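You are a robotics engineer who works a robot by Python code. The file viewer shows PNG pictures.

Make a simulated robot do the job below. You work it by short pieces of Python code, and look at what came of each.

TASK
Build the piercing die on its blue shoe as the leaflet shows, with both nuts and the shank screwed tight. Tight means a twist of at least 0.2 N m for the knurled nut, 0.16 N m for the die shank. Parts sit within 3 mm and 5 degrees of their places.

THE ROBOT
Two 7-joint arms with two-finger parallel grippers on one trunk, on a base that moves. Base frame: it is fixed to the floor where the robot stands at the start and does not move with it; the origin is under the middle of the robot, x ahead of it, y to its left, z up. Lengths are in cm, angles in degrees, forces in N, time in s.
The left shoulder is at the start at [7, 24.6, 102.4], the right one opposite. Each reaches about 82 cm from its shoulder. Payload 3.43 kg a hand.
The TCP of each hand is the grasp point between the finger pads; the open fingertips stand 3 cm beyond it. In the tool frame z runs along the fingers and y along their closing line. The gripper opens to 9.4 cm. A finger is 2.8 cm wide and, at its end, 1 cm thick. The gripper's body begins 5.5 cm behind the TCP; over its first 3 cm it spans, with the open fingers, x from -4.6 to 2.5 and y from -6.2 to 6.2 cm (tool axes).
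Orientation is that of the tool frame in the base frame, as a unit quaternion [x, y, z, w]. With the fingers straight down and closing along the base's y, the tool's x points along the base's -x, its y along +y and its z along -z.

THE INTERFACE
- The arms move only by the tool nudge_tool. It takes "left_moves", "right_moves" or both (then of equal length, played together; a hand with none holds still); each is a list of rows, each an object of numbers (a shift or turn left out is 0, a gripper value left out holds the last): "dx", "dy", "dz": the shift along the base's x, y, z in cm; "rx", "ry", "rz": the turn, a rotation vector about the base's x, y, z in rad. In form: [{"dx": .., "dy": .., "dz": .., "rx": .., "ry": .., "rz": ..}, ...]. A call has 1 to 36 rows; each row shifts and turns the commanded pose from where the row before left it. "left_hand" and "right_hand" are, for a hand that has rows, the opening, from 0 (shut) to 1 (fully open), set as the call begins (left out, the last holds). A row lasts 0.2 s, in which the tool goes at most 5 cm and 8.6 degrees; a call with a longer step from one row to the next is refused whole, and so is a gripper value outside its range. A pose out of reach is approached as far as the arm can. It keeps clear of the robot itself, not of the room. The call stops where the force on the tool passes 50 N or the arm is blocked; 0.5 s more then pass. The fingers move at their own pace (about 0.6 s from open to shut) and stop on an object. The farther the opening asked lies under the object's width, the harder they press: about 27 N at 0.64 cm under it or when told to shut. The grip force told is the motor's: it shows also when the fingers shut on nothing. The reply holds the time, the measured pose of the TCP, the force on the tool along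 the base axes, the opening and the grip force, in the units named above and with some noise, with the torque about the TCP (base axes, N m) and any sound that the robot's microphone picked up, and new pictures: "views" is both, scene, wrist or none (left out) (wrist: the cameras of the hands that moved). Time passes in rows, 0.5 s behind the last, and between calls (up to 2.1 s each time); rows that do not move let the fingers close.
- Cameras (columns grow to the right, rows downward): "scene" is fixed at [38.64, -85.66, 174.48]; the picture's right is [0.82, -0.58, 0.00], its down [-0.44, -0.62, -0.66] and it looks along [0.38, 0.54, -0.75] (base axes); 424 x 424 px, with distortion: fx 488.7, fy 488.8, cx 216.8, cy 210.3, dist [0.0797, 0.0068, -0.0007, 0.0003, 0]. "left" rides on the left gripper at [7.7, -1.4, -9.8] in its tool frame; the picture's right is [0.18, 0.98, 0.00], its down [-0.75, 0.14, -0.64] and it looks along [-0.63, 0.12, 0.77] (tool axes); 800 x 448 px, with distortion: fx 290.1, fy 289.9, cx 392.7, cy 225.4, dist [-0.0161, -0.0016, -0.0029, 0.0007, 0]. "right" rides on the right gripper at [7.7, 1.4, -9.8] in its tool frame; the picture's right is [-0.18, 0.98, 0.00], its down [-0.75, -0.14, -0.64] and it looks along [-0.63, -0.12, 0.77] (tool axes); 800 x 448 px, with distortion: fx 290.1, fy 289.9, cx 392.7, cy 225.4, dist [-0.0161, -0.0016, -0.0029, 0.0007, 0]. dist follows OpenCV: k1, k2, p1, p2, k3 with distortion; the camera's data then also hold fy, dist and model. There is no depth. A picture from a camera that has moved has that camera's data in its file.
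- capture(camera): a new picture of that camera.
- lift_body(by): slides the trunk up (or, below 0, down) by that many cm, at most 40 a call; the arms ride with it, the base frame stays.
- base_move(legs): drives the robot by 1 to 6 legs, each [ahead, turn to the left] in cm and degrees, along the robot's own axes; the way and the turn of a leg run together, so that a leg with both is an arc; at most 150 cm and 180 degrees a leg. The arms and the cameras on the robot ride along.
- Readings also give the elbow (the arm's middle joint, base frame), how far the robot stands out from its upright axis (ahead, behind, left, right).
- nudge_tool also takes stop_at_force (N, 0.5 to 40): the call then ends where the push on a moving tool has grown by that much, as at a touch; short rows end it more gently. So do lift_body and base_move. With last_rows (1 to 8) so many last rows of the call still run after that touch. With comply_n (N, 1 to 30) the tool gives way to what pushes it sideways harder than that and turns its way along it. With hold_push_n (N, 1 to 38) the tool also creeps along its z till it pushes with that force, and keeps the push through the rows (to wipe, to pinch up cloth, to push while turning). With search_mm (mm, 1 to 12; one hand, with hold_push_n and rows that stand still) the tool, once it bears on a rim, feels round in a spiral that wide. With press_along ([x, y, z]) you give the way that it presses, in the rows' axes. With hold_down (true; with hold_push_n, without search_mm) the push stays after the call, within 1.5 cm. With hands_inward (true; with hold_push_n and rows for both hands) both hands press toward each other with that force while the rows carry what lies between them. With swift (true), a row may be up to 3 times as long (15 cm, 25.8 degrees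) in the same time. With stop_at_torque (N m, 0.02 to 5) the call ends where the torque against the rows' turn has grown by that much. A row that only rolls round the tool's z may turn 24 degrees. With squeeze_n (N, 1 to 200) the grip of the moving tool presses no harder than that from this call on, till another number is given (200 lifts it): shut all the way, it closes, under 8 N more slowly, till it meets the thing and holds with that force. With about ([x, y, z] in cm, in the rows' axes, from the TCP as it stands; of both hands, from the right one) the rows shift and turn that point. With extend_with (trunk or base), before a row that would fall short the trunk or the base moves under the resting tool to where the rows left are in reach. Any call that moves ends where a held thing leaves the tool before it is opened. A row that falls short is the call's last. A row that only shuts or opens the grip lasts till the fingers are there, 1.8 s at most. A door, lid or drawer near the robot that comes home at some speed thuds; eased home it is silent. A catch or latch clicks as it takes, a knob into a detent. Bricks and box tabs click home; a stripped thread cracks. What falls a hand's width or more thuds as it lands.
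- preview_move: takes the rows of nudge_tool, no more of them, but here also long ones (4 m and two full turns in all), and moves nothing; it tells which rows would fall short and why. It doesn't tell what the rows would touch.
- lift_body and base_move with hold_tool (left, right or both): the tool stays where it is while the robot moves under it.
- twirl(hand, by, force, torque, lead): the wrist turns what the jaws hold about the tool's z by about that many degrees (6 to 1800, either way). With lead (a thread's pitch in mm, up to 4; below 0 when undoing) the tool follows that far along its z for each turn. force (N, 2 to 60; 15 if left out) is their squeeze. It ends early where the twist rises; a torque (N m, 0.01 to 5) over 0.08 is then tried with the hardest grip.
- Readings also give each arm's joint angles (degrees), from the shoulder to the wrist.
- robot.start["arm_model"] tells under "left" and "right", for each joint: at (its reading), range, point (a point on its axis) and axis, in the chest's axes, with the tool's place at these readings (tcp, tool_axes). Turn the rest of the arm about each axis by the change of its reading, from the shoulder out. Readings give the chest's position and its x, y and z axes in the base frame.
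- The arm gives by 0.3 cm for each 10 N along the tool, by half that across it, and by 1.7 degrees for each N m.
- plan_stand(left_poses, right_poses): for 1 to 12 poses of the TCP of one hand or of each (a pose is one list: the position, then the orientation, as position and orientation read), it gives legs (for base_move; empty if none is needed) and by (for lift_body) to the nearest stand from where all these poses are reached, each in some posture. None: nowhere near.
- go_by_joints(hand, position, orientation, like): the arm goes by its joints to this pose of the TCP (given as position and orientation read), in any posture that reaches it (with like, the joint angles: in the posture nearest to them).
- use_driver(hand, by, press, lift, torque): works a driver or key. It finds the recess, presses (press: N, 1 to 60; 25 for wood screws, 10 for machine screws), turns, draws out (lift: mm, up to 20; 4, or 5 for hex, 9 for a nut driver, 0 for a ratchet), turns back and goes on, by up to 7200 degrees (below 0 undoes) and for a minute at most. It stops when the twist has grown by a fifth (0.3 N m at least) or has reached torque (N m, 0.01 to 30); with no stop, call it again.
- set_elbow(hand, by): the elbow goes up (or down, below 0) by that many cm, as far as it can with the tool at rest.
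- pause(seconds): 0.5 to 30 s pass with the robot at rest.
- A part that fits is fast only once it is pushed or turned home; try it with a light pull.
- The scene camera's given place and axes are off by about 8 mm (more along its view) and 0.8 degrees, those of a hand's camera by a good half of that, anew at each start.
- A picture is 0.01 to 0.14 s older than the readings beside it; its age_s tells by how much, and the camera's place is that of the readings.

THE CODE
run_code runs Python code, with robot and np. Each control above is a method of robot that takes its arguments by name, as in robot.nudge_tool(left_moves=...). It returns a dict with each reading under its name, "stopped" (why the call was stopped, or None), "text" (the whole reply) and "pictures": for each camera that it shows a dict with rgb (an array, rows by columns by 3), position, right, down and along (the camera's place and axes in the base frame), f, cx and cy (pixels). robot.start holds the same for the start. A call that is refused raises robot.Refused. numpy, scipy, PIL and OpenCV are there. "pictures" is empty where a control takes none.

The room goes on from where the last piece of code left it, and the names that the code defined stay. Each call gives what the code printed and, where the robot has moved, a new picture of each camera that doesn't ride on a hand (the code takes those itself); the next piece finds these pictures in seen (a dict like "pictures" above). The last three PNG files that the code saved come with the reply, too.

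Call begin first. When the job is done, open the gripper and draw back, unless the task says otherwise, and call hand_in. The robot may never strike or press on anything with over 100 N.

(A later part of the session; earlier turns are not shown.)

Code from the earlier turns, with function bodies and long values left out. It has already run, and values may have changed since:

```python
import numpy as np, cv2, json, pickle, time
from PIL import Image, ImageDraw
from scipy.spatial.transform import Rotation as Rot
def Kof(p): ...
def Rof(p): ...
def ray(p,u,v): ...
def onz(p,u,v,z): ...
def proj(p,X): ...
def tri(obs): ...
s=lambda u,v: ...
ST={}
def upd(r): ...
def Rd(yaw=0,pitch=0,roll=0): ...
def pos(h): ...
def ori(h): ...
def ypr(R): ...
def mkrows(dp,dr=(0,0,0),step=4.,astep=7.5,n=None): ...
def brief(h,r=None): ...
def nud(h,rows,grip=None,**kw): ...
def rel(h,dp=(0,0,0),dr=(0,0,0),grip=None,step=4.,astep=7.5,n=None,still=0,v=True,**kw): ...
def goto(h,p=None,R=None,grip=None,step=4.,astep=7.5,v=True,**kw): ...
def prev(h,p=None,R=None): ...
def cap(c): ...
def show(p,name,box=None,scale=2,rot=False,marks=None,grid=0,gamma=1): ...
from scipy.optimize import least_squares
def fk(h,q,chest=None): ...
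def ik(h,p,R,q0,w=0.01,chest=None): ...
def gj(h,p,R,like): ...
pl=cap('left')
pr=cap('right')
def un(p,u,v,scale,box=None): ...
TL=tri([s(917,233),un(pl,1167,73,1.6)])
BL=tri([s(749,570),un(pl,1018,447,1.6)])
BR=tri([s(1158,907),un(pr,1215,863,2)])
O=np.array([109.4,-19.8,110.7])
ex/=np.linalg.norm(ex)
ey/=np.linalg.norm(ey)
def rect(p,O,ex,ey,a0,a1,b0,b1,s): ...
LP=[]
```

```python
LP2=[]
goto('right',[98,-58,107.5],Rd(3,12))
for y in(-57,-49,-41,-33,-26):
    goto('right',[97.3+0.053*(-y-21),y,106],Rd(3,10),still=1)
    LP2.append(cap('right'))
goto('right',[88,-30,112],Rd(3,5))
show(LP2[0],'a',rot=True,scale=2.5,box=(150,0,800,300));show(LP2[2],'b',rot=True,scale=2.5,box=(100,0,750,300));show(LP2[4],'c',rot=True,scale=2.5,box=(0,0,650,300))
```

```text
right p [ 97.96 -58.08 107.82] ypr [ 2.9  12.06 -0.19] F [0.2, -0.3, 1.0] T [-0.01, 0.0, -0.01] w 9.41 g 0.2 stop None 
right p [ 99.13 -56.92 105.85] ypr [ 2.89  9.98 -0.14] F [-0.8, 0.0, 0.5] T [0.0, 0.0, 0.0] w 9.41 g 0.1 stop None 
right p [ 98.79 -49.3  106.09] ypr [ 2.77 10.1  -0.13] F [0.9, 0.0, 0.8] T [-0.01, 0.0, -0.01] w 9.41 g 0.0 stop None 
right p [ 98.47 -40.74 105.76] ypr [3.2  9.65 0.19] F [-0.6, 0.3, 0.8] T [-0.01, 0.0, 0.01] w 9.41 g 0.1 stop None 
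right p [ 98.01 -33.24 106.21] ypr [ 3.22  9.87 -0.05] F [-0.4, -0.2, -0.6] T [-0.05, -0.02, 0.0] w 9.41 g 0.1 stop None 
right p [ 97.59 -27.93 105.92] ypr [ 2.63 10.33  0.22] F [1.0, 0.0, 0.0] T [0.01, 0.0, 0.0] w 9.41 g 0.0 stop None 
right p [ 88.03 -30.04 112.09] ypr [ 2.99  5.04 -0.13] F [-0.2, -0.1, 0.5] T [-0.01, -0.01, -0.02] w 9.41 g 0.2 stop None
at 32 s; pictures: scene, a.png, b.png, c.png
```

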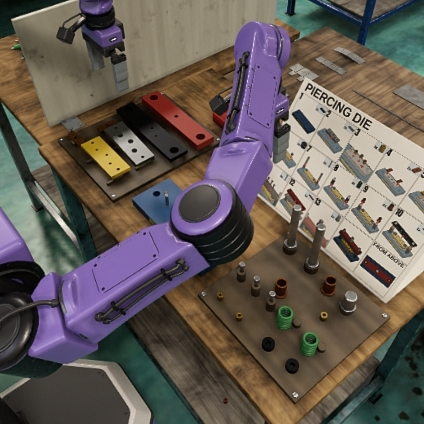

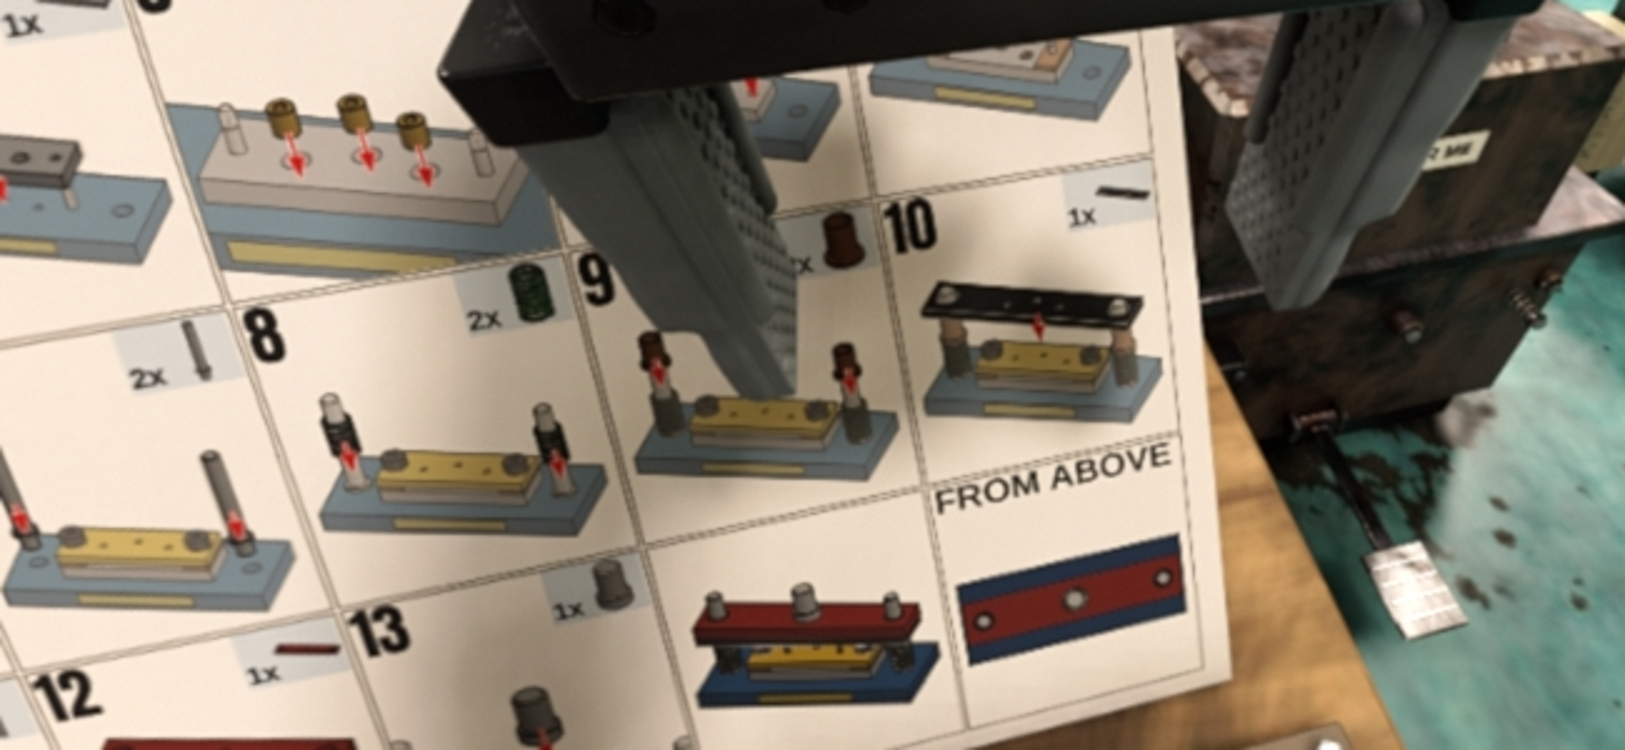

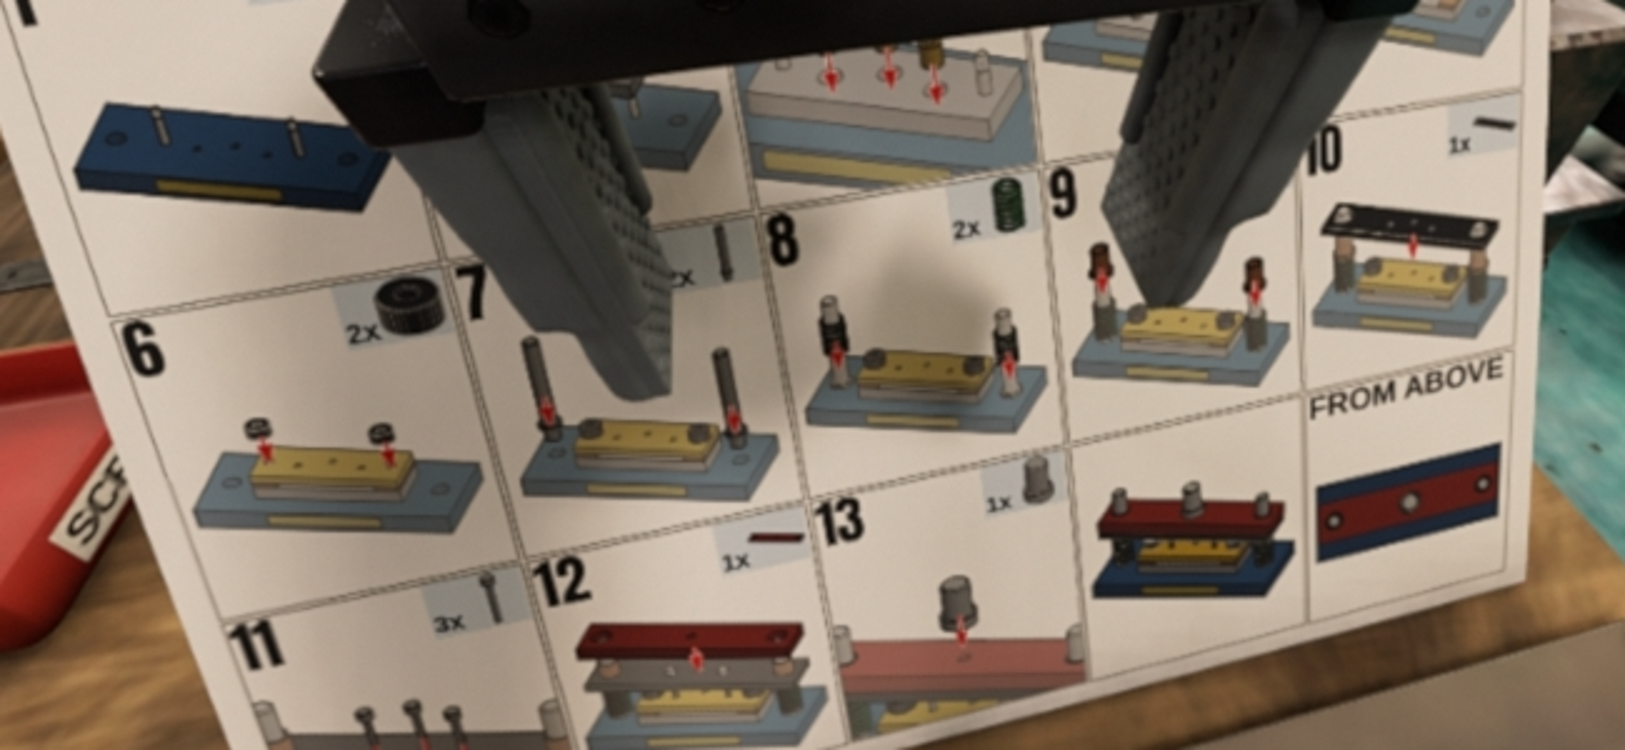

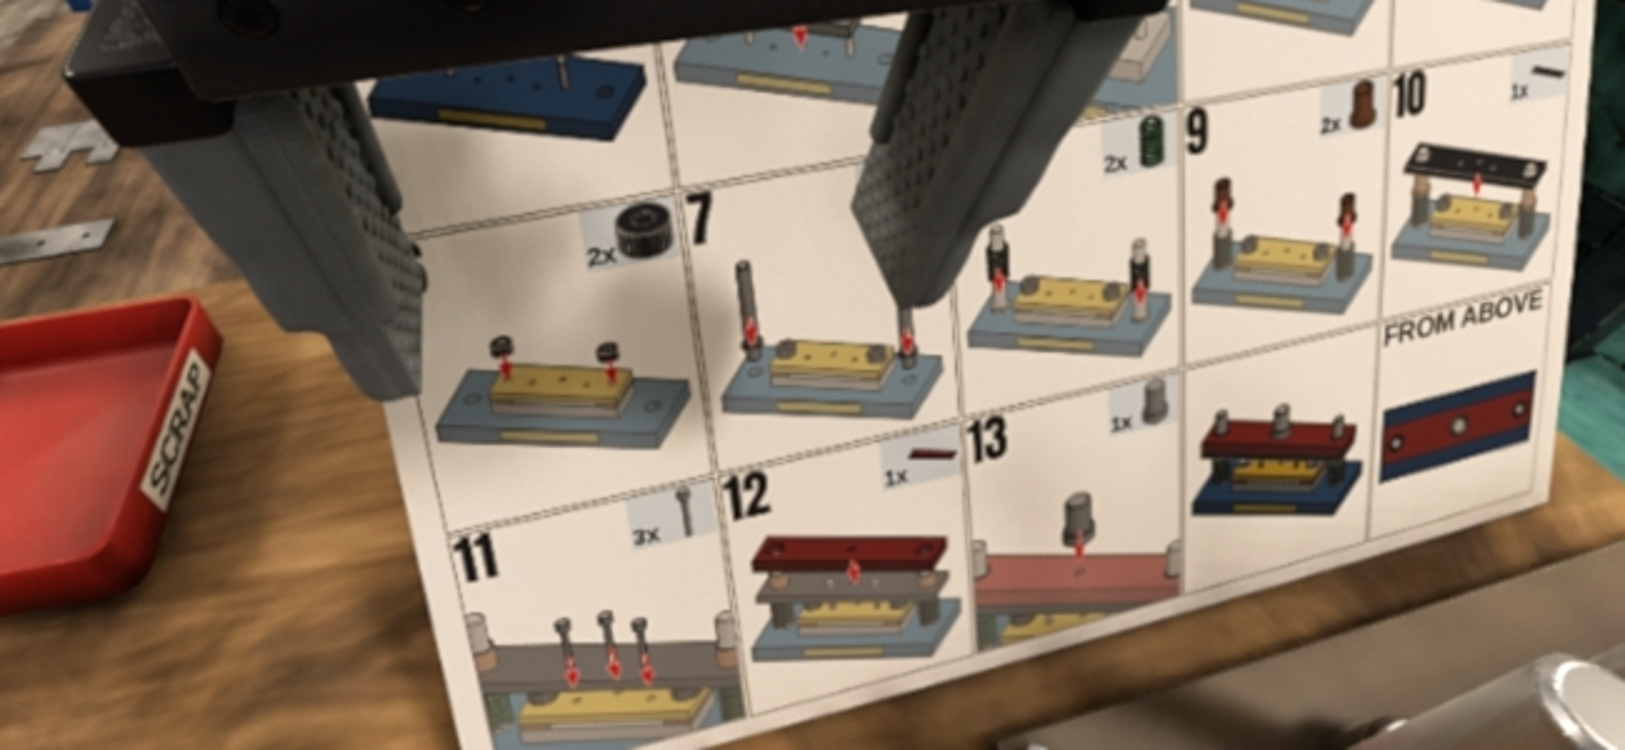

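```python
r=goto('right',[76,-22,101],Rd(4,-15),still=1)
A=[]
for i in range(8):
    r=upd(robot.pause(seconds=0.5));A.append(np.r_[pos('right'),ypr(ori('right')),r['right_contact_force'],r['right_wrist_torque']])
A=np.array(A);print(A)
r=robot.capture(camera='right');print(r.keys())
for i in range(3):
    p=cap('right');print(p['position'],p['right'],p['down'],p['along'])
show(p,'a',rot=True,scale=2)
print(ST['right_joint angles'],ST['chest position'])
goto('right',[76,-53,103],Rd(4,-10),still=1)
p2=cap('right');show(p2,'b',rot=True,scale=2)
```

```text
right p [ 75.81 -21.93 100.96] ypr [  4.19 -15.05   0.21] F [0.1, -0.1, -0.3] T [0.02, 0.05, -0.02] w 9.41 g 0.1 stop None 
[[ 75.83  -21.92  100.97    4.205 -15.162   0.329  -0.5    -0.1    -0.3    -0.01    0.01    0.02 ]
 [ 75.84  -21.93  100.98    4.205 -15.162   0.329  -0.1     0.5     0.3    -0.02    0.01   -0.02 ]
 [ 75.85  -21.93  100.98    4.205 -15.162   0.329   1.     -0.5     0.2     0.03    0.02    0.01 ]
 [ 75.85  -21.93  100.98    4.205 -15.162   0.329  -0.5    -0.4     0.1     0.01   -0.03    0.02 ]
 [ 75.85  -21.93  100.98    4.205 -15.162   0.329   0.4     0.5    -0.1    -0.04    0.      0.   ]
 [ 75.85  -21.93  100.98    4.205 -15.162   0.329   1.      0.1    -0.7    -0.02    0.      0.   ]
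 [ 75.85  -21.93  100.98    4.205 -15.162   0.329  -0.4    -0.7     0.1     0.01    0.01    0.   ]
 [ 75.85  -21.93  100.98    4.205 -15.162   0.329   0.8    -0.5     0.5    -0.03    0.02    0.   ]]
dict_keys(['stopped', 'text', 'taken', 'pictures'])
[ 70.85 -20.85 112.44] [ 0.107  0.993 -0.044] [ 0.902 -0.079  0.424] [ 0.418 -0.085 -0.904]
[ 70.85 -20.85 112.44] [ 0.107  0.993 -0.044] [ 0.902 -0.079  0.424] [ 0.418 -0.085 -0.904]
[ 70.85 -20.85 112.44] [ 0.107  0.993 -0.044] [ 0.902 -0.079  0.424] [ 0.418 -0.085 -0.904]
[107.4, 16.2, 74.4, 78.1, -22.3, -111.4, 93.7] [26.36, -22.24, 114.37]
right p [ 76.07 -53.09 103.01] ypr [ 4.03 -9.98  0.01] F [-1.0, 0.3, 0.8] T [-0.06, 0.0, 0.04] w 9.41 g 0.0 stop None
at 40 s; pictures: scene, a.png, b.png
```

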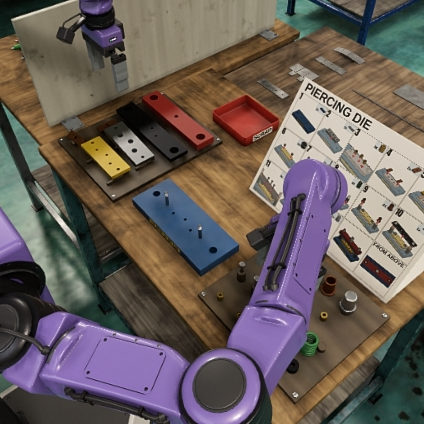

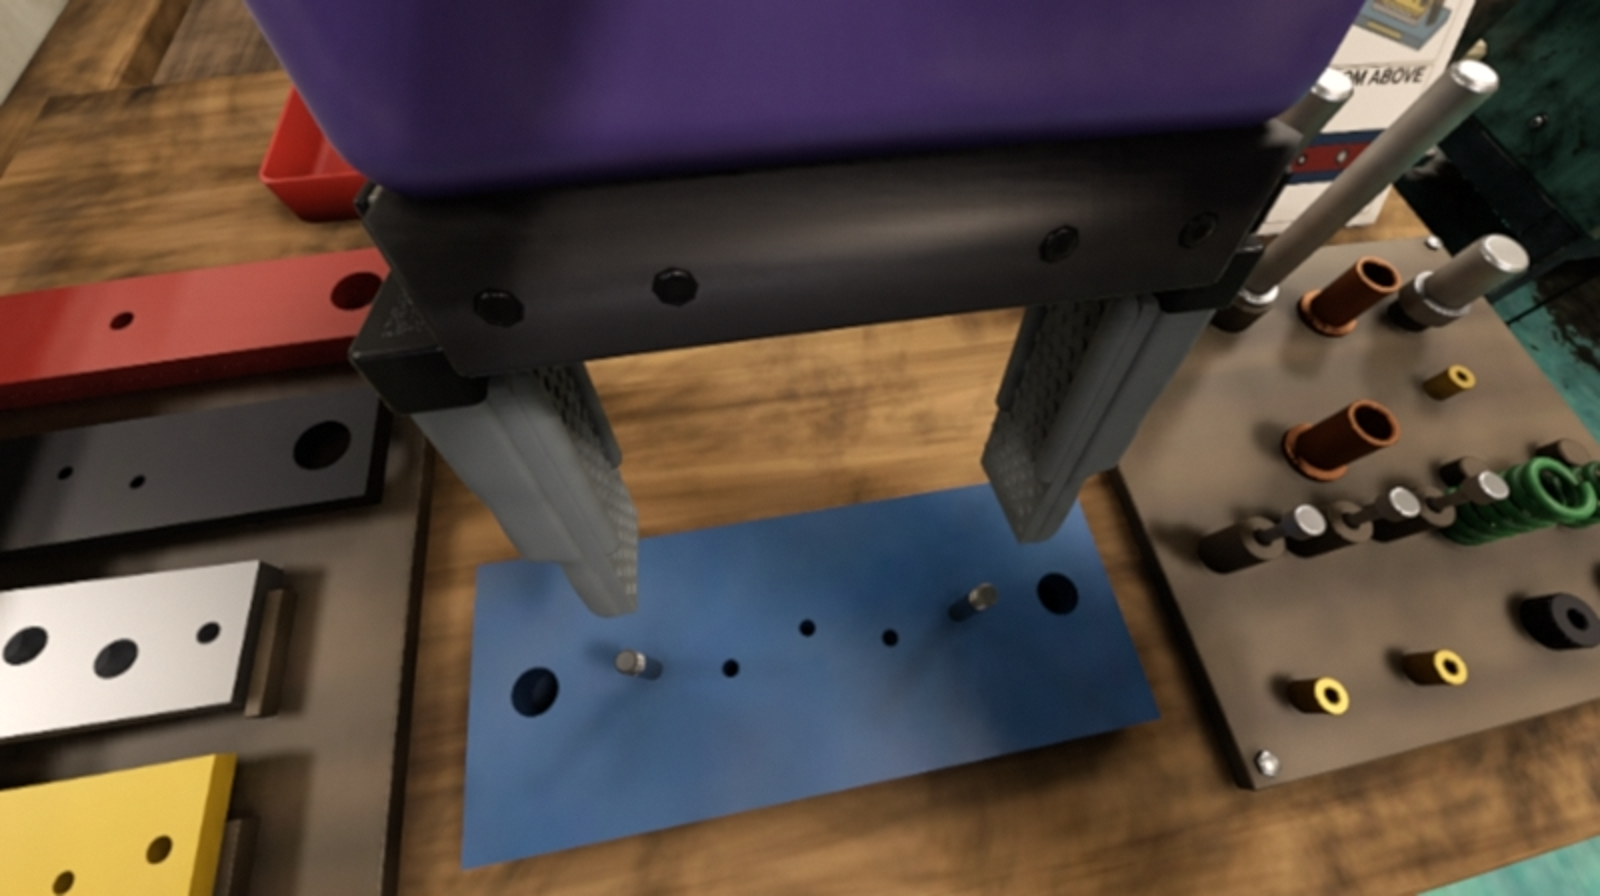

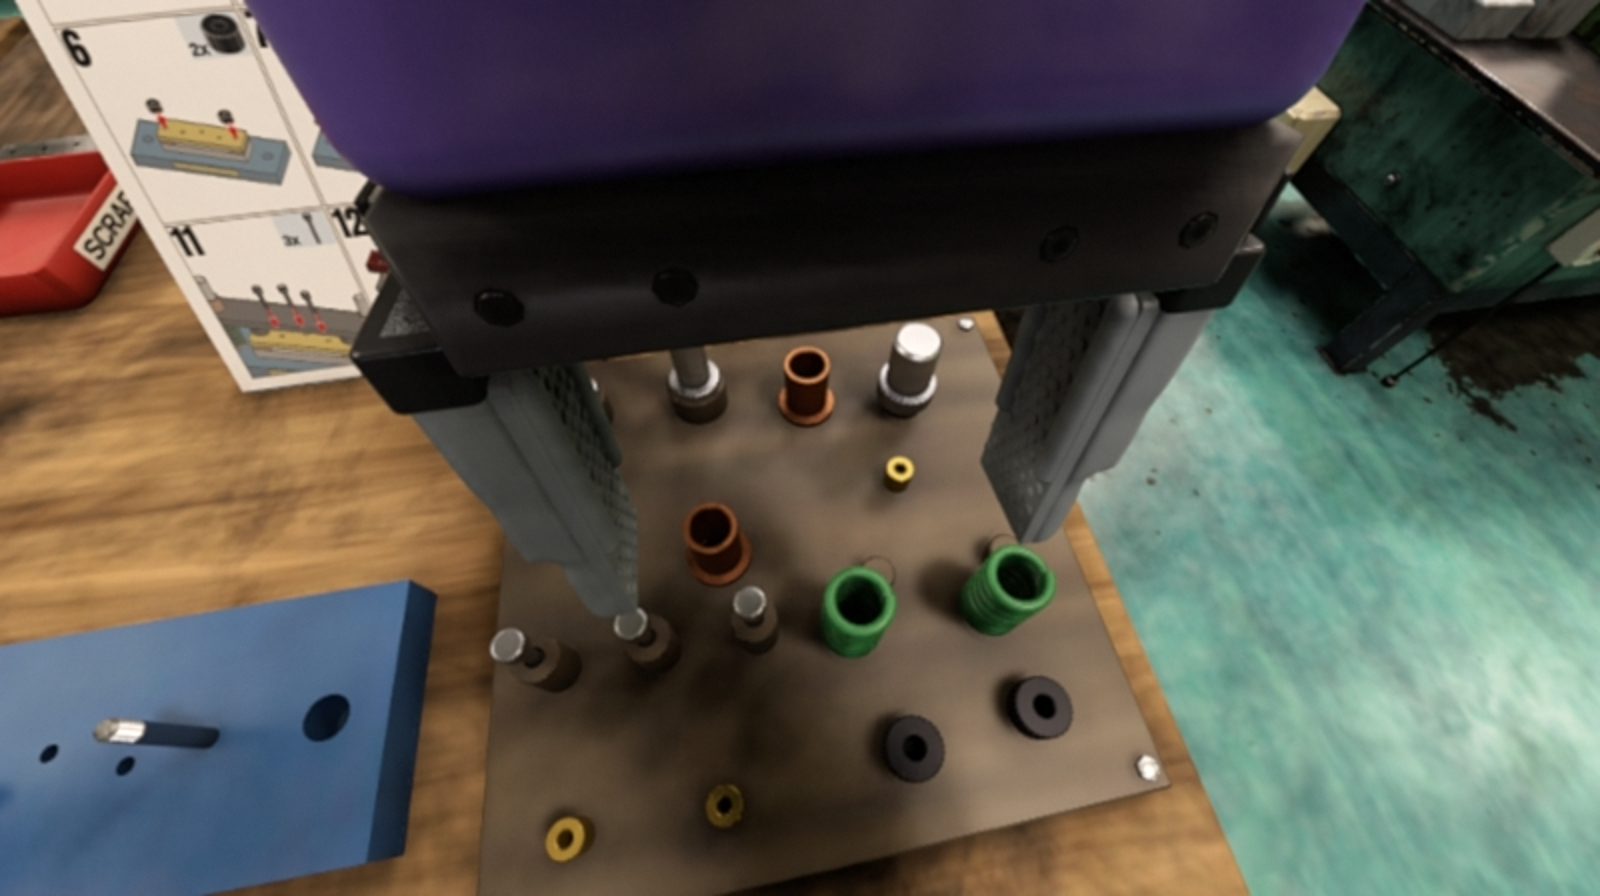

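```python
CR=[p,p2]
poses=[([74,-45,103],4,-20,0),([76,-38,102],35,-10,0),([76,-30,100],60,-10,0),([76,-26,100],30,-20,12),([78,-22,99],4,-25,0),([76,-22,99],4,5,0),([76,-18,100],-30,-10,-10),([76,-16,100],-60,-10,0),([76,-24,100],-35,-20,12),([74,-28,99],4,-10,-18),([74,-18,99],4,-10,18),([76,-22,108],4,-20,0),([78,-34,106],-30,-15,0),([78,-50,106],-35,-15,0),([78,-58,104],0,-15,15),([78,-55,104],40,-15,0)]
for P_,y,pt,ro in poses:
    goto('right',P_,Rd(y,pt,ro),still=4)
    CR.append(cap('right'))
print(ST['right_joint angles'])
ims=[np.array(show(p,None,rot=True,scale=.5)) for p in CR[2:]]
Image.fromarray(np.vstack([np.hstack(ims[i*4:i*4+4]) for i in range(4)])).save('a.png')
```

```text
right p [ 73.86 -44.96 102.96] ypr [  3.95 -19.47  -0.02] F [-0.8, -0.7, -0.7] T [0.0, 0.0, 0.03] w 9.41 g 0.0 stop None 
right p [ 75.97 -37.88 101.94] ypr [ 34.92 -10.52  -0.18] F [0.2, 0.1, 0.3] T [-0.02, -0.02, 0.01] w 9.41 g 0.0 stop None 
right p [ 76.16 -30.12 100.12] ypr [60.07 -9.72 -0.08] F [-0.1, -0.9, -0.5] T [0.01, 0.05, -0.01] w 9.41 g 0.1 stop None 
right p [ 76.02 -26.11 100.15] ypr [ 30.18 -20.15  12.11] F [0.4, -0.4, -0.5] T [-0.02, -0.01, -0.02] w 9.41 g 0.1 stop None 
right p [ 77.88 -21.8   98.93] ypr [  3.88 -24.96   0.04] F [0.6, 0.3, -0.2] T [-0.03, 0.0, 0.03] w 9.41 g 0.0 stop None 
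right p [ 76.25 -22.15  99.09] ypr [ 3.91  5.04 -0.17] F [0.9, 0.5, 0.5] T [-0.03, -0.01, -0.01] w 9.41 g 0.0 stop None 
right p [ 75.85 -18.    99.72] ypr [-29.69 -10.03  -9.81] F [-1.1, 0.1, 0.5] T [-0.02, 0.01, -0.05] w 9.41 g 0.0 stop None 
right p [ 76.   -16.05 100.18] ypr [-60.25  -9.96  -0.21] F [0.8, 0.5, -0.6] T [0.01, 0.01, -0.01] w 9.41 g 0.0 stop None 
right p [ 75.99 -24.    99.89] ypr [-35.11 -20.    12.22] F [0.0, -0.5, -0.2] T [-0.02, -0.01, 0.01] w 9.41 g 0.0 stop None 
right p [ 74.13 -27.89  99.21] ypr [  4.2  -10.1  -18.25] F [-0.3, -1.2, 0.3] T [0.0, 0.03, -0.01] w 9.41 g 0.0 stop None 
right p [ 73.87 -18.16  98.83] ypr [  3.82 -10.09  18.01] F [-0.2, 0.3, -0.2] T [0.0, -0.02, 0.0] w 9.41 g 0.1 stop None 
right p [ 76.11 -21.78 108.06] ypr [  4.28 -20.04   0.52] F [-0.5, 0.0, 0.3] T [0.02, -0.01, 0.03] w 9.41 g 0.1 stop None 
right p [ 77.95 -34.11 105.91] ypr [-30.08 -14.9   -0.32] F [0.4, -0.6, -0.3] T [-0.02, -0.02, 0.0] w 9.41 g 0.0 stop None 
right p [ 77.75 -49.99 106.08] ypr [-35.24 -14.8   -0.12] F [-0.5, 0.4, 0.4] T [0.01, 0.02, 0.02] w 9.41 g 0.0 stop None 
right p [ 78.19 -58.02 103.91] ypr [  0.17 -15.16  15.2 ] F [1.1, 0.4, 0.3] T [0.01, 0.01, 0.01] w 9.41 g 0.0 stop None 
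right p [ 78.13 -54.88 103.98] ypr [ 40.12 -14.95  -0.05] F [-0.8, 0.3, -0.3] T [-0.03, -0.02, 0.01] w 9.41 g 0.0 stop None 
[114.9, 58.6, 70.2, 91.8, -28.6, -134.8, 44.6]
at 71 s; pictures: scene, a.png
```

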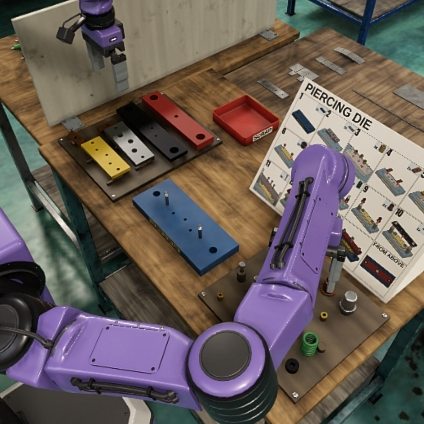

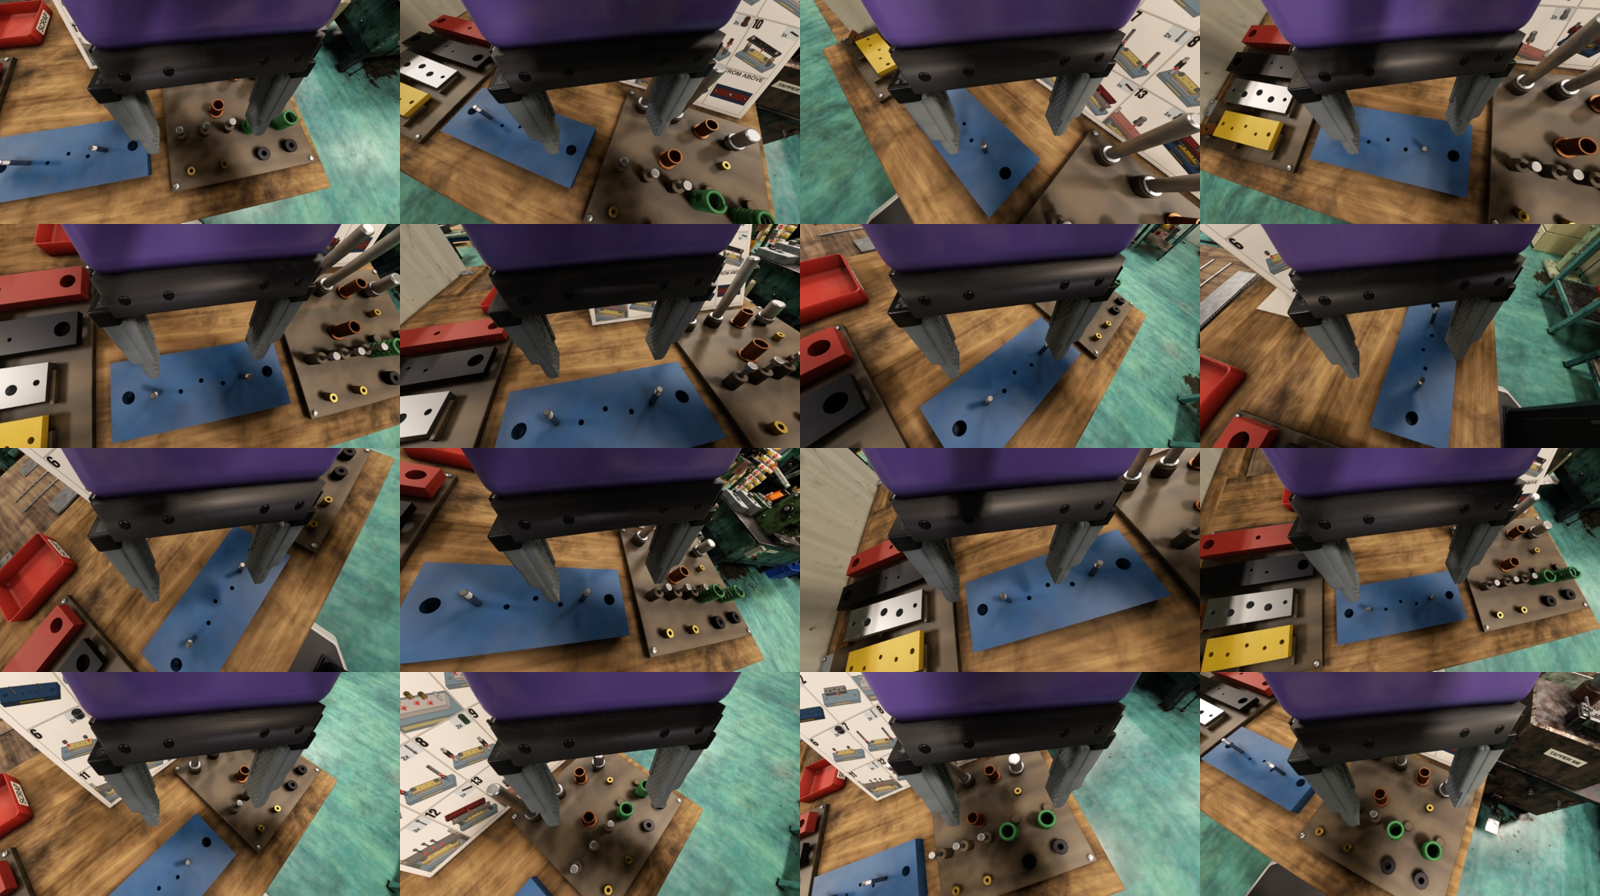

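```python
goto('right',[72,-60,106],Rd(4,0))
CL=[]
poses=[([76,6,103],4,-15,0),([86,6,101],4,-15,0),([80,2,101],35,-15,0),([76,-10,101],50,-15,0),([76,-18,100],30,-20,12),([78,-22,99],4,-25,0),([76,-22,99],4,5,0),([76,-18,100],-30,-10,-10),([76,-16,100],-60,-10,0),([76,-24,100],-35,-20,12),([74,-26,99],4,-10,-18),([74,-18,99],4,-10,18),([76,-16,108],4,-20,0),([78,-4,102],-35,-15,0),([78,6,100],-20,-15,15),([74,8,99],4,-20,0)]
for P_,y,pt,ro in poses:
    goto('left',P_,Rd(y,pt,ro),still=4)
    CL.append(cap('left'))
print(ST['left_joint angles'])
ims=[np.array(show(p,None,rot=True,scale=.5)) for p in CL]
Image.fromarray(np.vstack([np.hstack(ims[i*4:i*4+4]) for i in range(4)])).save('a.png')
show(CL[1],'b',rot=True);show(CL[-1],'c',rot=True)
```

```text
right p [ 71.69 -60.17 105.99] ypr [ 3.78 -0.11  0.  ] F [-0.6, -0.7, -0.2] T [0.01, 0.03, 0.01] w 9.41 g 0.0 stop None 
left p [ 76.04   6.14 103.16] ypr [  4.07 -14.83   0.18] F [0.1, 0.3, -1.3] T [-0.01, 0.04, 0.0] w 9.42 g 0.0 stop None 
left p [ 86.04   5.77 100.81] ypr [  4.01 -15.18  -0.27] F [0.6, -0.3, 0.1] T [0.04, 0.01, 0.01] w 9.42 g 0.0 stop None 
left p [ 79.96   2.24 101.02] ypr [ 34.98 -15.04   0.04] F [-0.1, -0.2, -1.1] T [-0.01, 0.0, 0.03] w 9.42 g 0.1 stop None 
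left p [ 75.82 -10.03 101.21] ypr [ 50.18 -14.82   0.34] F [0.3, 0.1, -0.5] T [0.0, 0.01, -0.02] w 9.42 g 0.0 stop None 
left p [ 76.   -18.09  99.93] ypr [ 29.75 -20.14  11.78] F [0.0, -0.7, 0.4] T [0.01, -0.02, 0.02] w 9.42 g 0.1 stop None 
left p [ 78.02 -22.04  98.83] ypr [  4.25 -24.95   0.12] F [0.5, -0.5, 0.0] T [-0.03, 0.0, 0.0] w 9.42 g 0.2 stop None 
left p [ 76.18 -21.97  99.08] ypr [3.79 5.28 0.06] F [-0.4, 0.0, 0.1] T [0.01, -0.01, -0.01] w 9.42 g 0.0 stop None 
left p [ 75.98 -17.99 100.06] ypr [-30.31 -10.17 -10.03] F [0.8, 0.0, 0.1] T [0.05, -0.04, 0.03] w 9.42 g 0.0 stop None 
left p [ 76.08 -16.    99.97] ypr [-59.58 -10.06  -0.21] F [0.5, 0.0, 0.7] T [-0.05, 0.03, 0.01] w 9.42 g 0.1 stop None 
left p [ 75.9  -23.96  99.92] ypr [-35.13 -20.18  12.04] F [0.3, 0.3, -0.1] T [-0.01, 0.0, 0.0] w 9.42 g 0.2 stop None 
left p [ 73.84 -25.85  99.16] ypr [  4.26  -9.75 -18.24] F [0.1, 0.1, 0.4] T [-0.02, -0.01, 0.02] w 9.42 g 0.0 stop None 
left p [ 74.07 -18.1   98.98] ypr [ 4.27 -9.89 18.27] F [-0.3, -1.1, -0.7] T [0.0, 0.01, 0.02] w 9.42 g 0.1 stop None 
left p [ 76.01 -16.1  108.03] ypr [  3.46 -20.29  -0.2 ] F [0.1, 0.0, 0.6] T [0.0, 0.02, 0.01] w 9.42 g 0.1 stop None 
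left p [ 78.08  -3.93 101.93] ypr [-35.12 -15.05  -0.06] F [0.8, 0.5, 1.0] T [-0.01, 0.01, -0.01] w 9.42 g 0.0 stop None 
left p [ 77.94   5.98 100.01] ypr [-20.1  -14.68  15.06] F [-0.9, 0.3, -0.2] T [0.03, -0.01, 0.02] w 9.42 g 0.0 stop None 
left p [73.87  8.03 98.89] ypr [  4.24 -20.16   0.29] F [-0.5, -0.5, -0.3] T [-0.01, 0.02, 0.05] w 9.42 g 0.1 stop None 
[130.9, 35.2, 33.9, 88.3, -12.2, -101.7, 58.2]
at 103 s; pictures: scene, a.png, b.png, c.png
```

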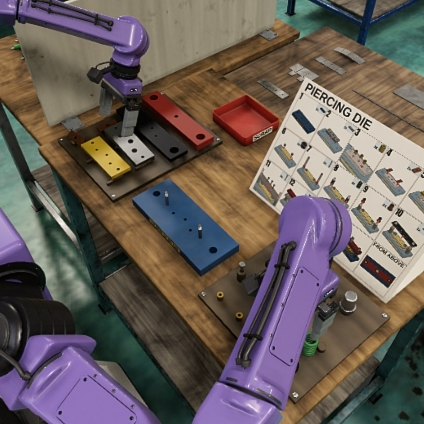

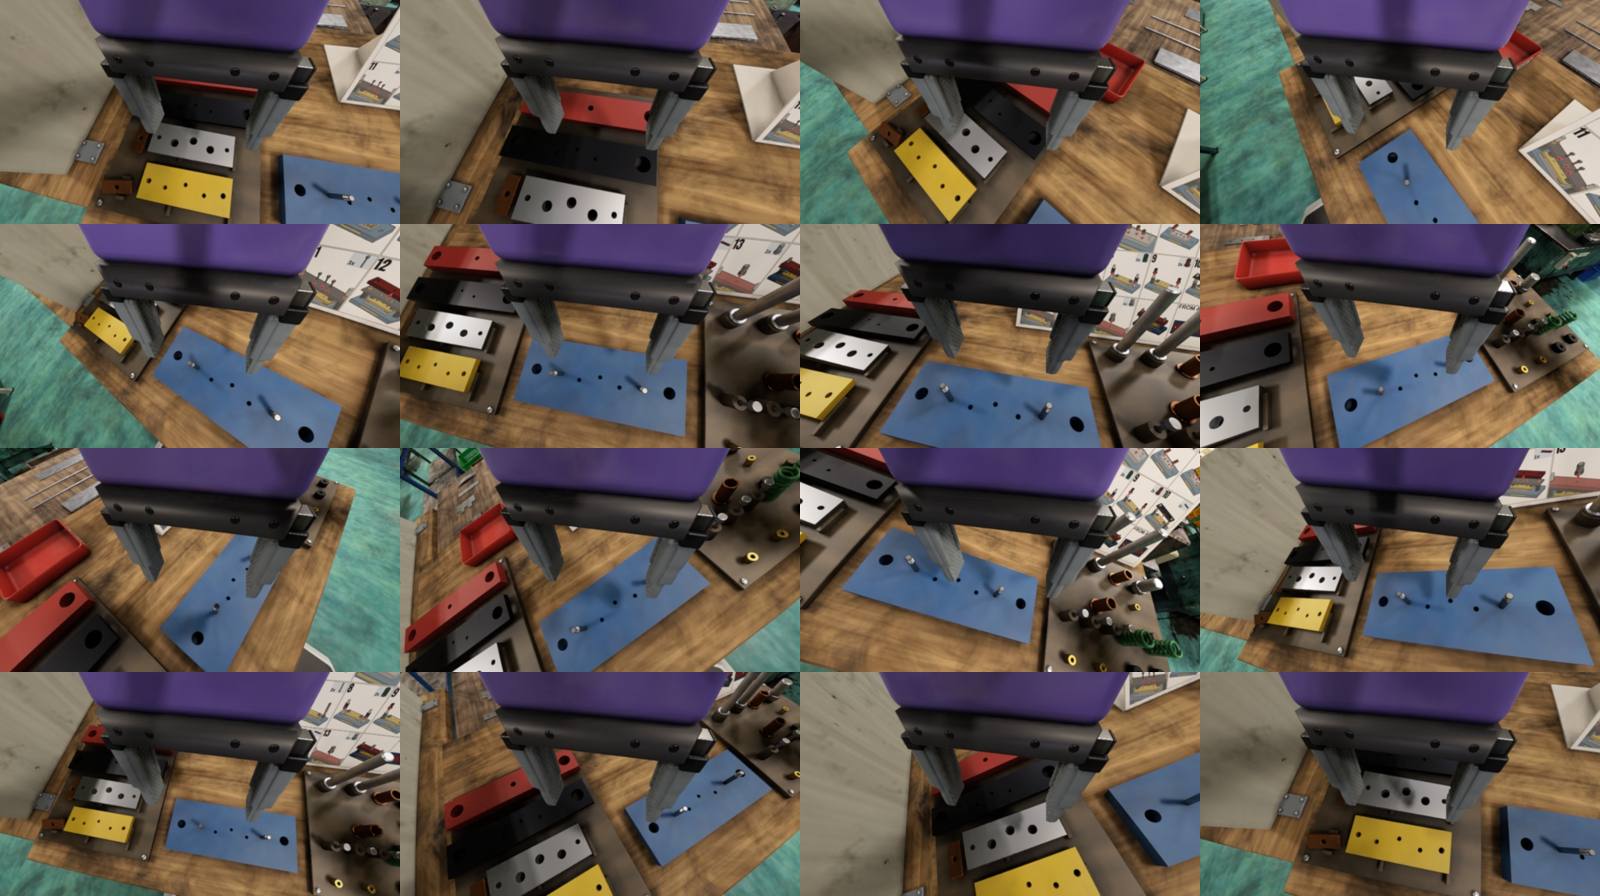

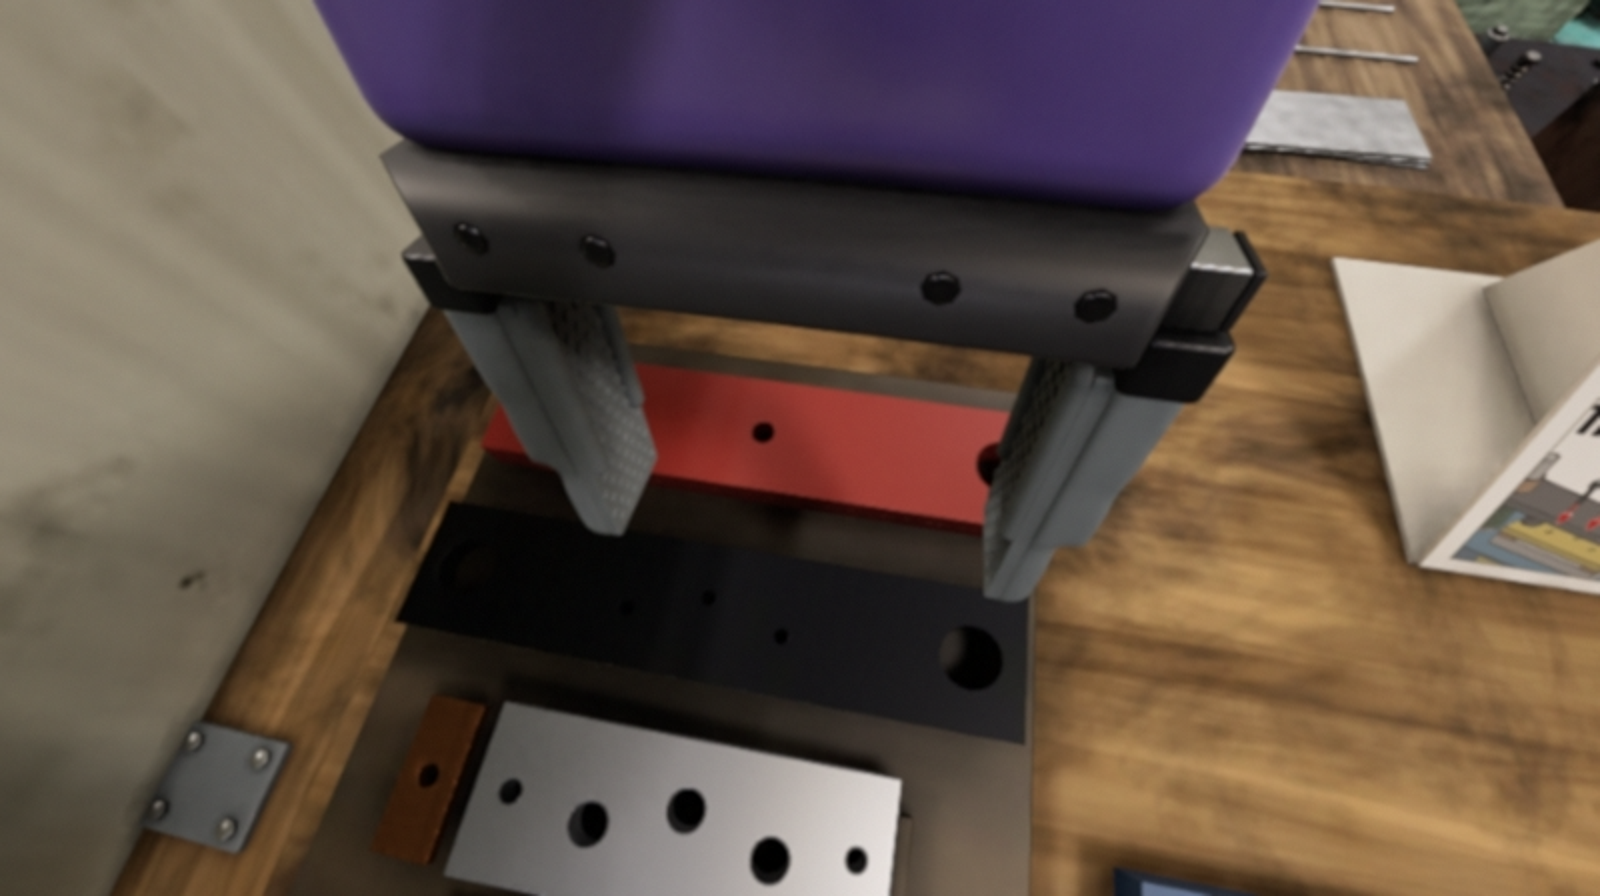

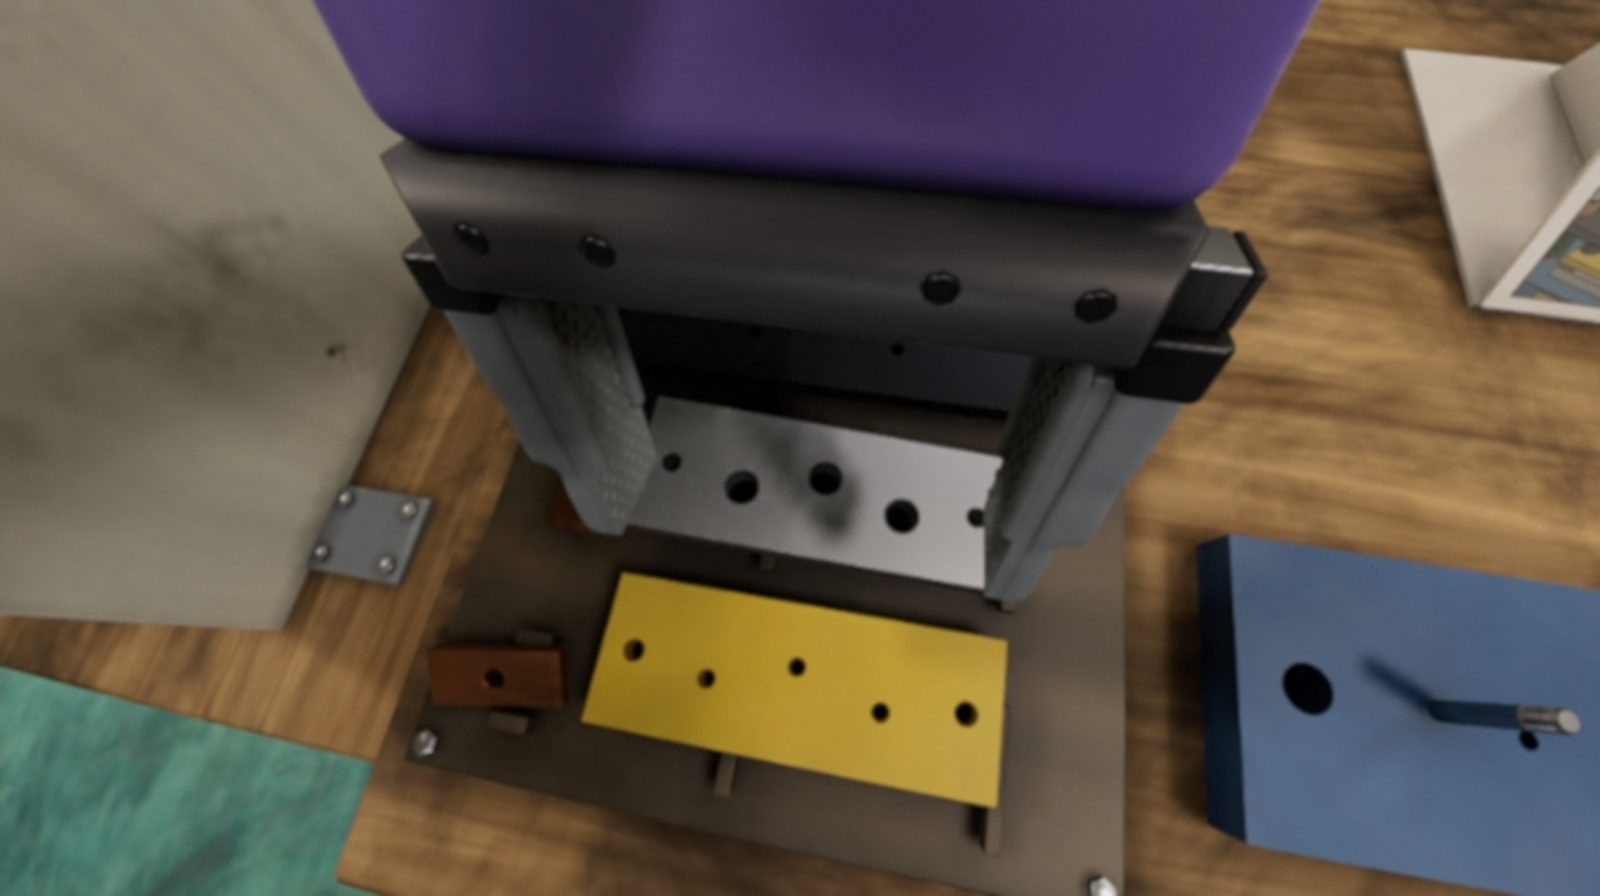

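```python
lib = r'''
from scipy import ndimage as ndi
CAL={'left':np.zeros(6),'right':np.zeros(6),'scene':np.zeros(6)}
def cc(p,cal=None):
    if 'raw' in p: p=p['raw']
    c=CAL[p.get('cam','scene')] if cal is None else cal
    R=Rof(p);q=dict(p);q['raw']=p
    q['position']=np.array(p['position'])+R@c[:3]
    R2=R@Rot.from_rotvec(c[3:6]).as_matrix()
    q['right'],q['down'],q['along']=R2.T
    return q
def pj(p,X):
    Y=(np.asarray(X,float)-np.array(p['position']))@Rof(p)
    x=Y[...,0]/Y[...,2];y=Y[...,1]/Y[...,2];k1,k2,p1,p2,k3=p['dist'];r2=x*x+y*y;c=1+k1*r2+k2*r2*r2
    u=(x*c+2*p1*x*y+p2*(r2+2*x*x))*p['f']+p['cx'];v=(y*c+p1*(r2+2*y*y)+2*p2*x*y)*p['fy']+p['cy']
    return np.stack([u,v],-1)
def samp(p,X):
    uv=pj(p,X).astype(np.float32)
    return cv2.remap(p['rgb'].astype(np.float32),uv[...,0],uv[...,1],cv2.INTER_CUBIC,borderValue=np.nan)
def top(p,c,hx,hy,s=40):
    """plane z=c[2]; picture up = +x, left = +y"""
    A,B=np.meshgrid(np.arange(-hy,hy,1/s),np.arange(-hx,hx,1/s))
    X=np.stack([c[0]-B,c[1]-A,np.full_like(A,c[2])],-1)
    return np.nan_to_num(samp(p,X)).clip(0,255).astype(np.uint8)
def gmask(h):
    m=np.zeros((448,800),np.uint8)
    if h=='right': pts=[(245,0),(355,200),(345,360),(410,420),(520,565),(560,570),(595,622),(645,618),(645,510),(590,368),(1015,315),(975,465),(1020,548),(1055,545),(1120,475),(1215,320),(1270,250),(1305,130),(1365,0)]
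    else: pts=[(310,0),(375,150),(398,255),(425,310),(525,465),(555,475),(590,540),(632,540),(662,455),(620,315),(1025,362),(978,510),(980,605),(1030,608),(1060,555),(1095,550),(1185,408),(1240,350),(1275,270),(1210,195),(1325,0)]
    cv2.fillPoly(m,[np.array([[(1600-a)/2,(896-b)/2] for a,b in pts],np.int32)],1);return m
GM={h:gmask(h) for h in('left','right')}
def vis(p,X,r=0.5,mask=True):
    th=np.linspace(0,6.28,12);Q=np.array(X)+np.c_[r*np.cos(th),r*np.sin(th),0*th]
    if ((Q-p['position'])@Rof(p))[:,2].min()<2: return False
    Y=(Q-p['position'])@Rof(p)
    if np.abs(Y[:,:2]/Y[:,2:]).max()>1.7: return False
    uv=pj(p,Q);H,W=p['rgb'].shape[:2]
    if uv.min()<3 or uv[:,0].max()>W-4 or uv[:,1].max()>H-4: return False
    if mask and p['cam'] in GM and GM[p['cam']][uv[:,1].astype(int),uv[:,0].astype(int)].any(): return False
    return True
def circ(p,c,r,band=0.25,sign=0,fixr=False,arc=None,it=2,dbg=False):
    """edge fit of horizontal circle; sign +1: brighter outside"""
    c=np.array(c,float)
    th=np.linspace(0,2*np.pi,72,endpoint=False) if arc is None else np.radians(np.linspace(arc[0],arc[1],60))
    for k in range(it):
        rr=np.linspace(max(r-band,0.02),r+band,41)
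        X=np.stack([c[0]+np.cos(th)[:,None]*rr,c[1]+np.sin(th)[:,None]*rr,np.full((len(th),41),c[2])],-1)
        I=np.nan_to_num(samp(p,X));G=ndi.gaussian_filter1d(I,1.5,axis=1,order=1,mode='nearest')
        g=np.linalg.norm(G,axis=2) if sign==0 else sign*G.sum(2)
        j=np.argmax(g[:,1:-1],1)+1;i=np.arange(len(th));a,b,d=g[i,j-1],g[i,j],g[i,j+1]
        off=np.clip(.5*(a-d)/np.minimum(a-2*b+d,-1e-6),-1,1);re=rr[j]+off*(rr[1]-rr[0])
        E=c[:2]+np.c_[np.cos(th),np.sin(th)]*re[:,None];w=np.clip(b/(np.median(b)+1e-6),0,1)
        f=lambda x:w*(np.linalg.norm(E-x[:2],axis=1)-(r if fixr else x[2]))
        s=least_squares(f,[c[0],c[1],r],loss='cauchy',f_scale=0.02)
        c[:2]=s.x[:2]
        if not fixr: r=s.x[2]
        band*=.7
    res=np.abs(np.linalg.norm(E-c[:2],axis=1)-r)
    return c,r,float(np.mean(res<0.03))
def blob(p,c,r,win=1.0,sign=1):
    s=20;I=top(p,c,win+2*r+.3,win+2*r+.3,s).astype(float).sum(2);I=np.log(I+30)
    n=int((r+.25)*s)+1;yy,xx=np.mgrid[-n:n+1,-n:n+1];d=np.hypot(xx,yy)/s
    k1=(d<r*.9)*1.;k2=((d>r*1.05)&(d<r+.25))*1.;Rm=cv2.filter2D(I,-1,sign*(k2/k2.sum()-k1/k1.sum()))
    h=win+2*r+.3;A,B=np.meshgrid(np.arange(-h,h,1/s),np.arange(-h,h,1/s));Rm[np.hypot(A,B)>win]=-9
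    j=np.unravel_index(Rm.argmax(),Rm.shape);return np.array([c[0]-B[j],c[1]-A[j],c[2]]),Rm[j]
'''
open('lib4.py','w').write(lib); exec(lib)
p=CR[0]
F={}
for n,uv,r_ in [('sPL',(535,691),.85),('s1',(731,668),.3),('s2',(807,628),.3),('s3',(890,638),.3),('sPR',(1057,593),.85)]:
    X=onz(*un(p,*uv,2),87);c,r,q=circ(p,X,r_,sign=1);print(n,c,r,q);F[n]=[c,r]
p=CL[-1]
for n,uv,r_ in [('yL',(634,650),.4),('y1',(707,678),.3),('y2',(797,666),.3),('y3',(880,712),.3),('yR',(966,713),.4),('gL',(672,462),.4),('g1',(742,487),.7),('g2',(825,478),.7),('g3',(901,516),.7)]:
    X=onz(*un(p,*uv,2),87.5);c,r,q=circ(p,X,r_,sign=1);print(n,c,r,q);F[n]=[c,r]
OBS=[]
for p in CR+CL:
    o=[]
    for n,(c,r) in F.items():
        if not vis(p,c,r+.6): continue
        b,sc=blob(p,c,r,1.1)
        c2,r2,q=circ(p,b,r,sign=1,band=.2)
        if q>.75 and abs(r2-r)<.08 and sc>.3: OBS.append((p,n,pj(p,c2)));o.append(n)
    print(p['cam'],p['id'],o)
```

```text
sPL [ 72.781 -11.029  87.   ] 0.9084950971510388 0.8888888888888888
s1 [ 72.848 -18.786  87.   ] 0.3270614478050831 0.8055555555555556
s2 [ 74.105 -22.068  87.   ] 0.320400521061537 0.7777777777777778
s3 [ 73.348 -25.486  87.   ] 0.31819814511350963 0.8055555555555556
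sPR [ 74.424 -33.214  87.   ] 0.9120945279962368 0.8472222222222222
yL [68.342 14.578 87.5  ] 0.3940450494173082 0.8333333333333334
y1 [68.06  11.479 87.5  ] 0.31287668463871515 0.8472222222222222
y2 [69.299  8.249 87.5  ] 0.3011808589637755 0.8888888888888888
y3 [68.538  4.878 87.5  ] 0.30231848660213345 0.8194444444444444
yR [69.24   1.876 87.5  ] 0.3895837545129199 0.9027777777777778
gL [75.984 15.603 87.5  ] 0.40983280299225133 0.75
g1 [75.606 12.306 87.5  ] 0.7153902080238118 0.7083333333333334
g2 [76.755  8.938 87.5  ] 0.7033271759615104 0.6388888888888888
g3 [75.886  5.534 87.5  ] 0.6844170746404115 0.7777777777777778
right 14 ['sPL', 's1', 's3', 'yR']
right 15 ['s2', 's3', 'sPR']
right 16 ['s1', 's3']
right 17 ['s1', 'sPR']
right 18 ['s3', 'sPR']
right 19 ['s2', 'sPR', 'y1', 'y3']
right 20 ['sPL', 's1', 's2', 's3', 'yR']
right 21 ['sPL', 's1', 's2', 's3', 'sPR']
right 22 ['sPL', 's1', 's2', 's3']
right 23 ['sPL', 's1']
right 24 ['s1', 's2']
right 25 ['sPL', 's1', 's2', 'sPR']
right 26 ['s1', 's3', 'sPR', 'y2', 'y3', 'yR']
right 27 ['yL', 'y1', 'y3', 'yR']
right 28 ['s2', 's3']
right 29 []
right 30 []
right 31 []
left 32 ['sPL', 'yL', 'y1', 'y2', 'y3', 'yR']
left 33 ['gL', 'g2']
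left 34 ['y1', 'y3', 'yR', 'g3']
left 35 ['sPL', 's1']
left 36 ['s2', 's3']
left 37 ['s1', 's3', 'yL', 'y1']
left 38 ['s1', 's2', 's3', 'sPR']
left 39 ['sPL', 's1']
left 40 ['sPL', 's2']
left 41 ['s1', 's2']
left 42 ['sPL', 's1', 's3']
left 43 ['s1', 's3', 'sPR']
left 44 []
left 45 ['s1', 's2', 'g1']
left 46 ['sPL', 'yR', 'gL']
left 47 ['sPL', 's1', 'yL', 'y1', 'y2', 'y3', 'yR']
at 103 s; pictures: none, as the robot has not moved
```

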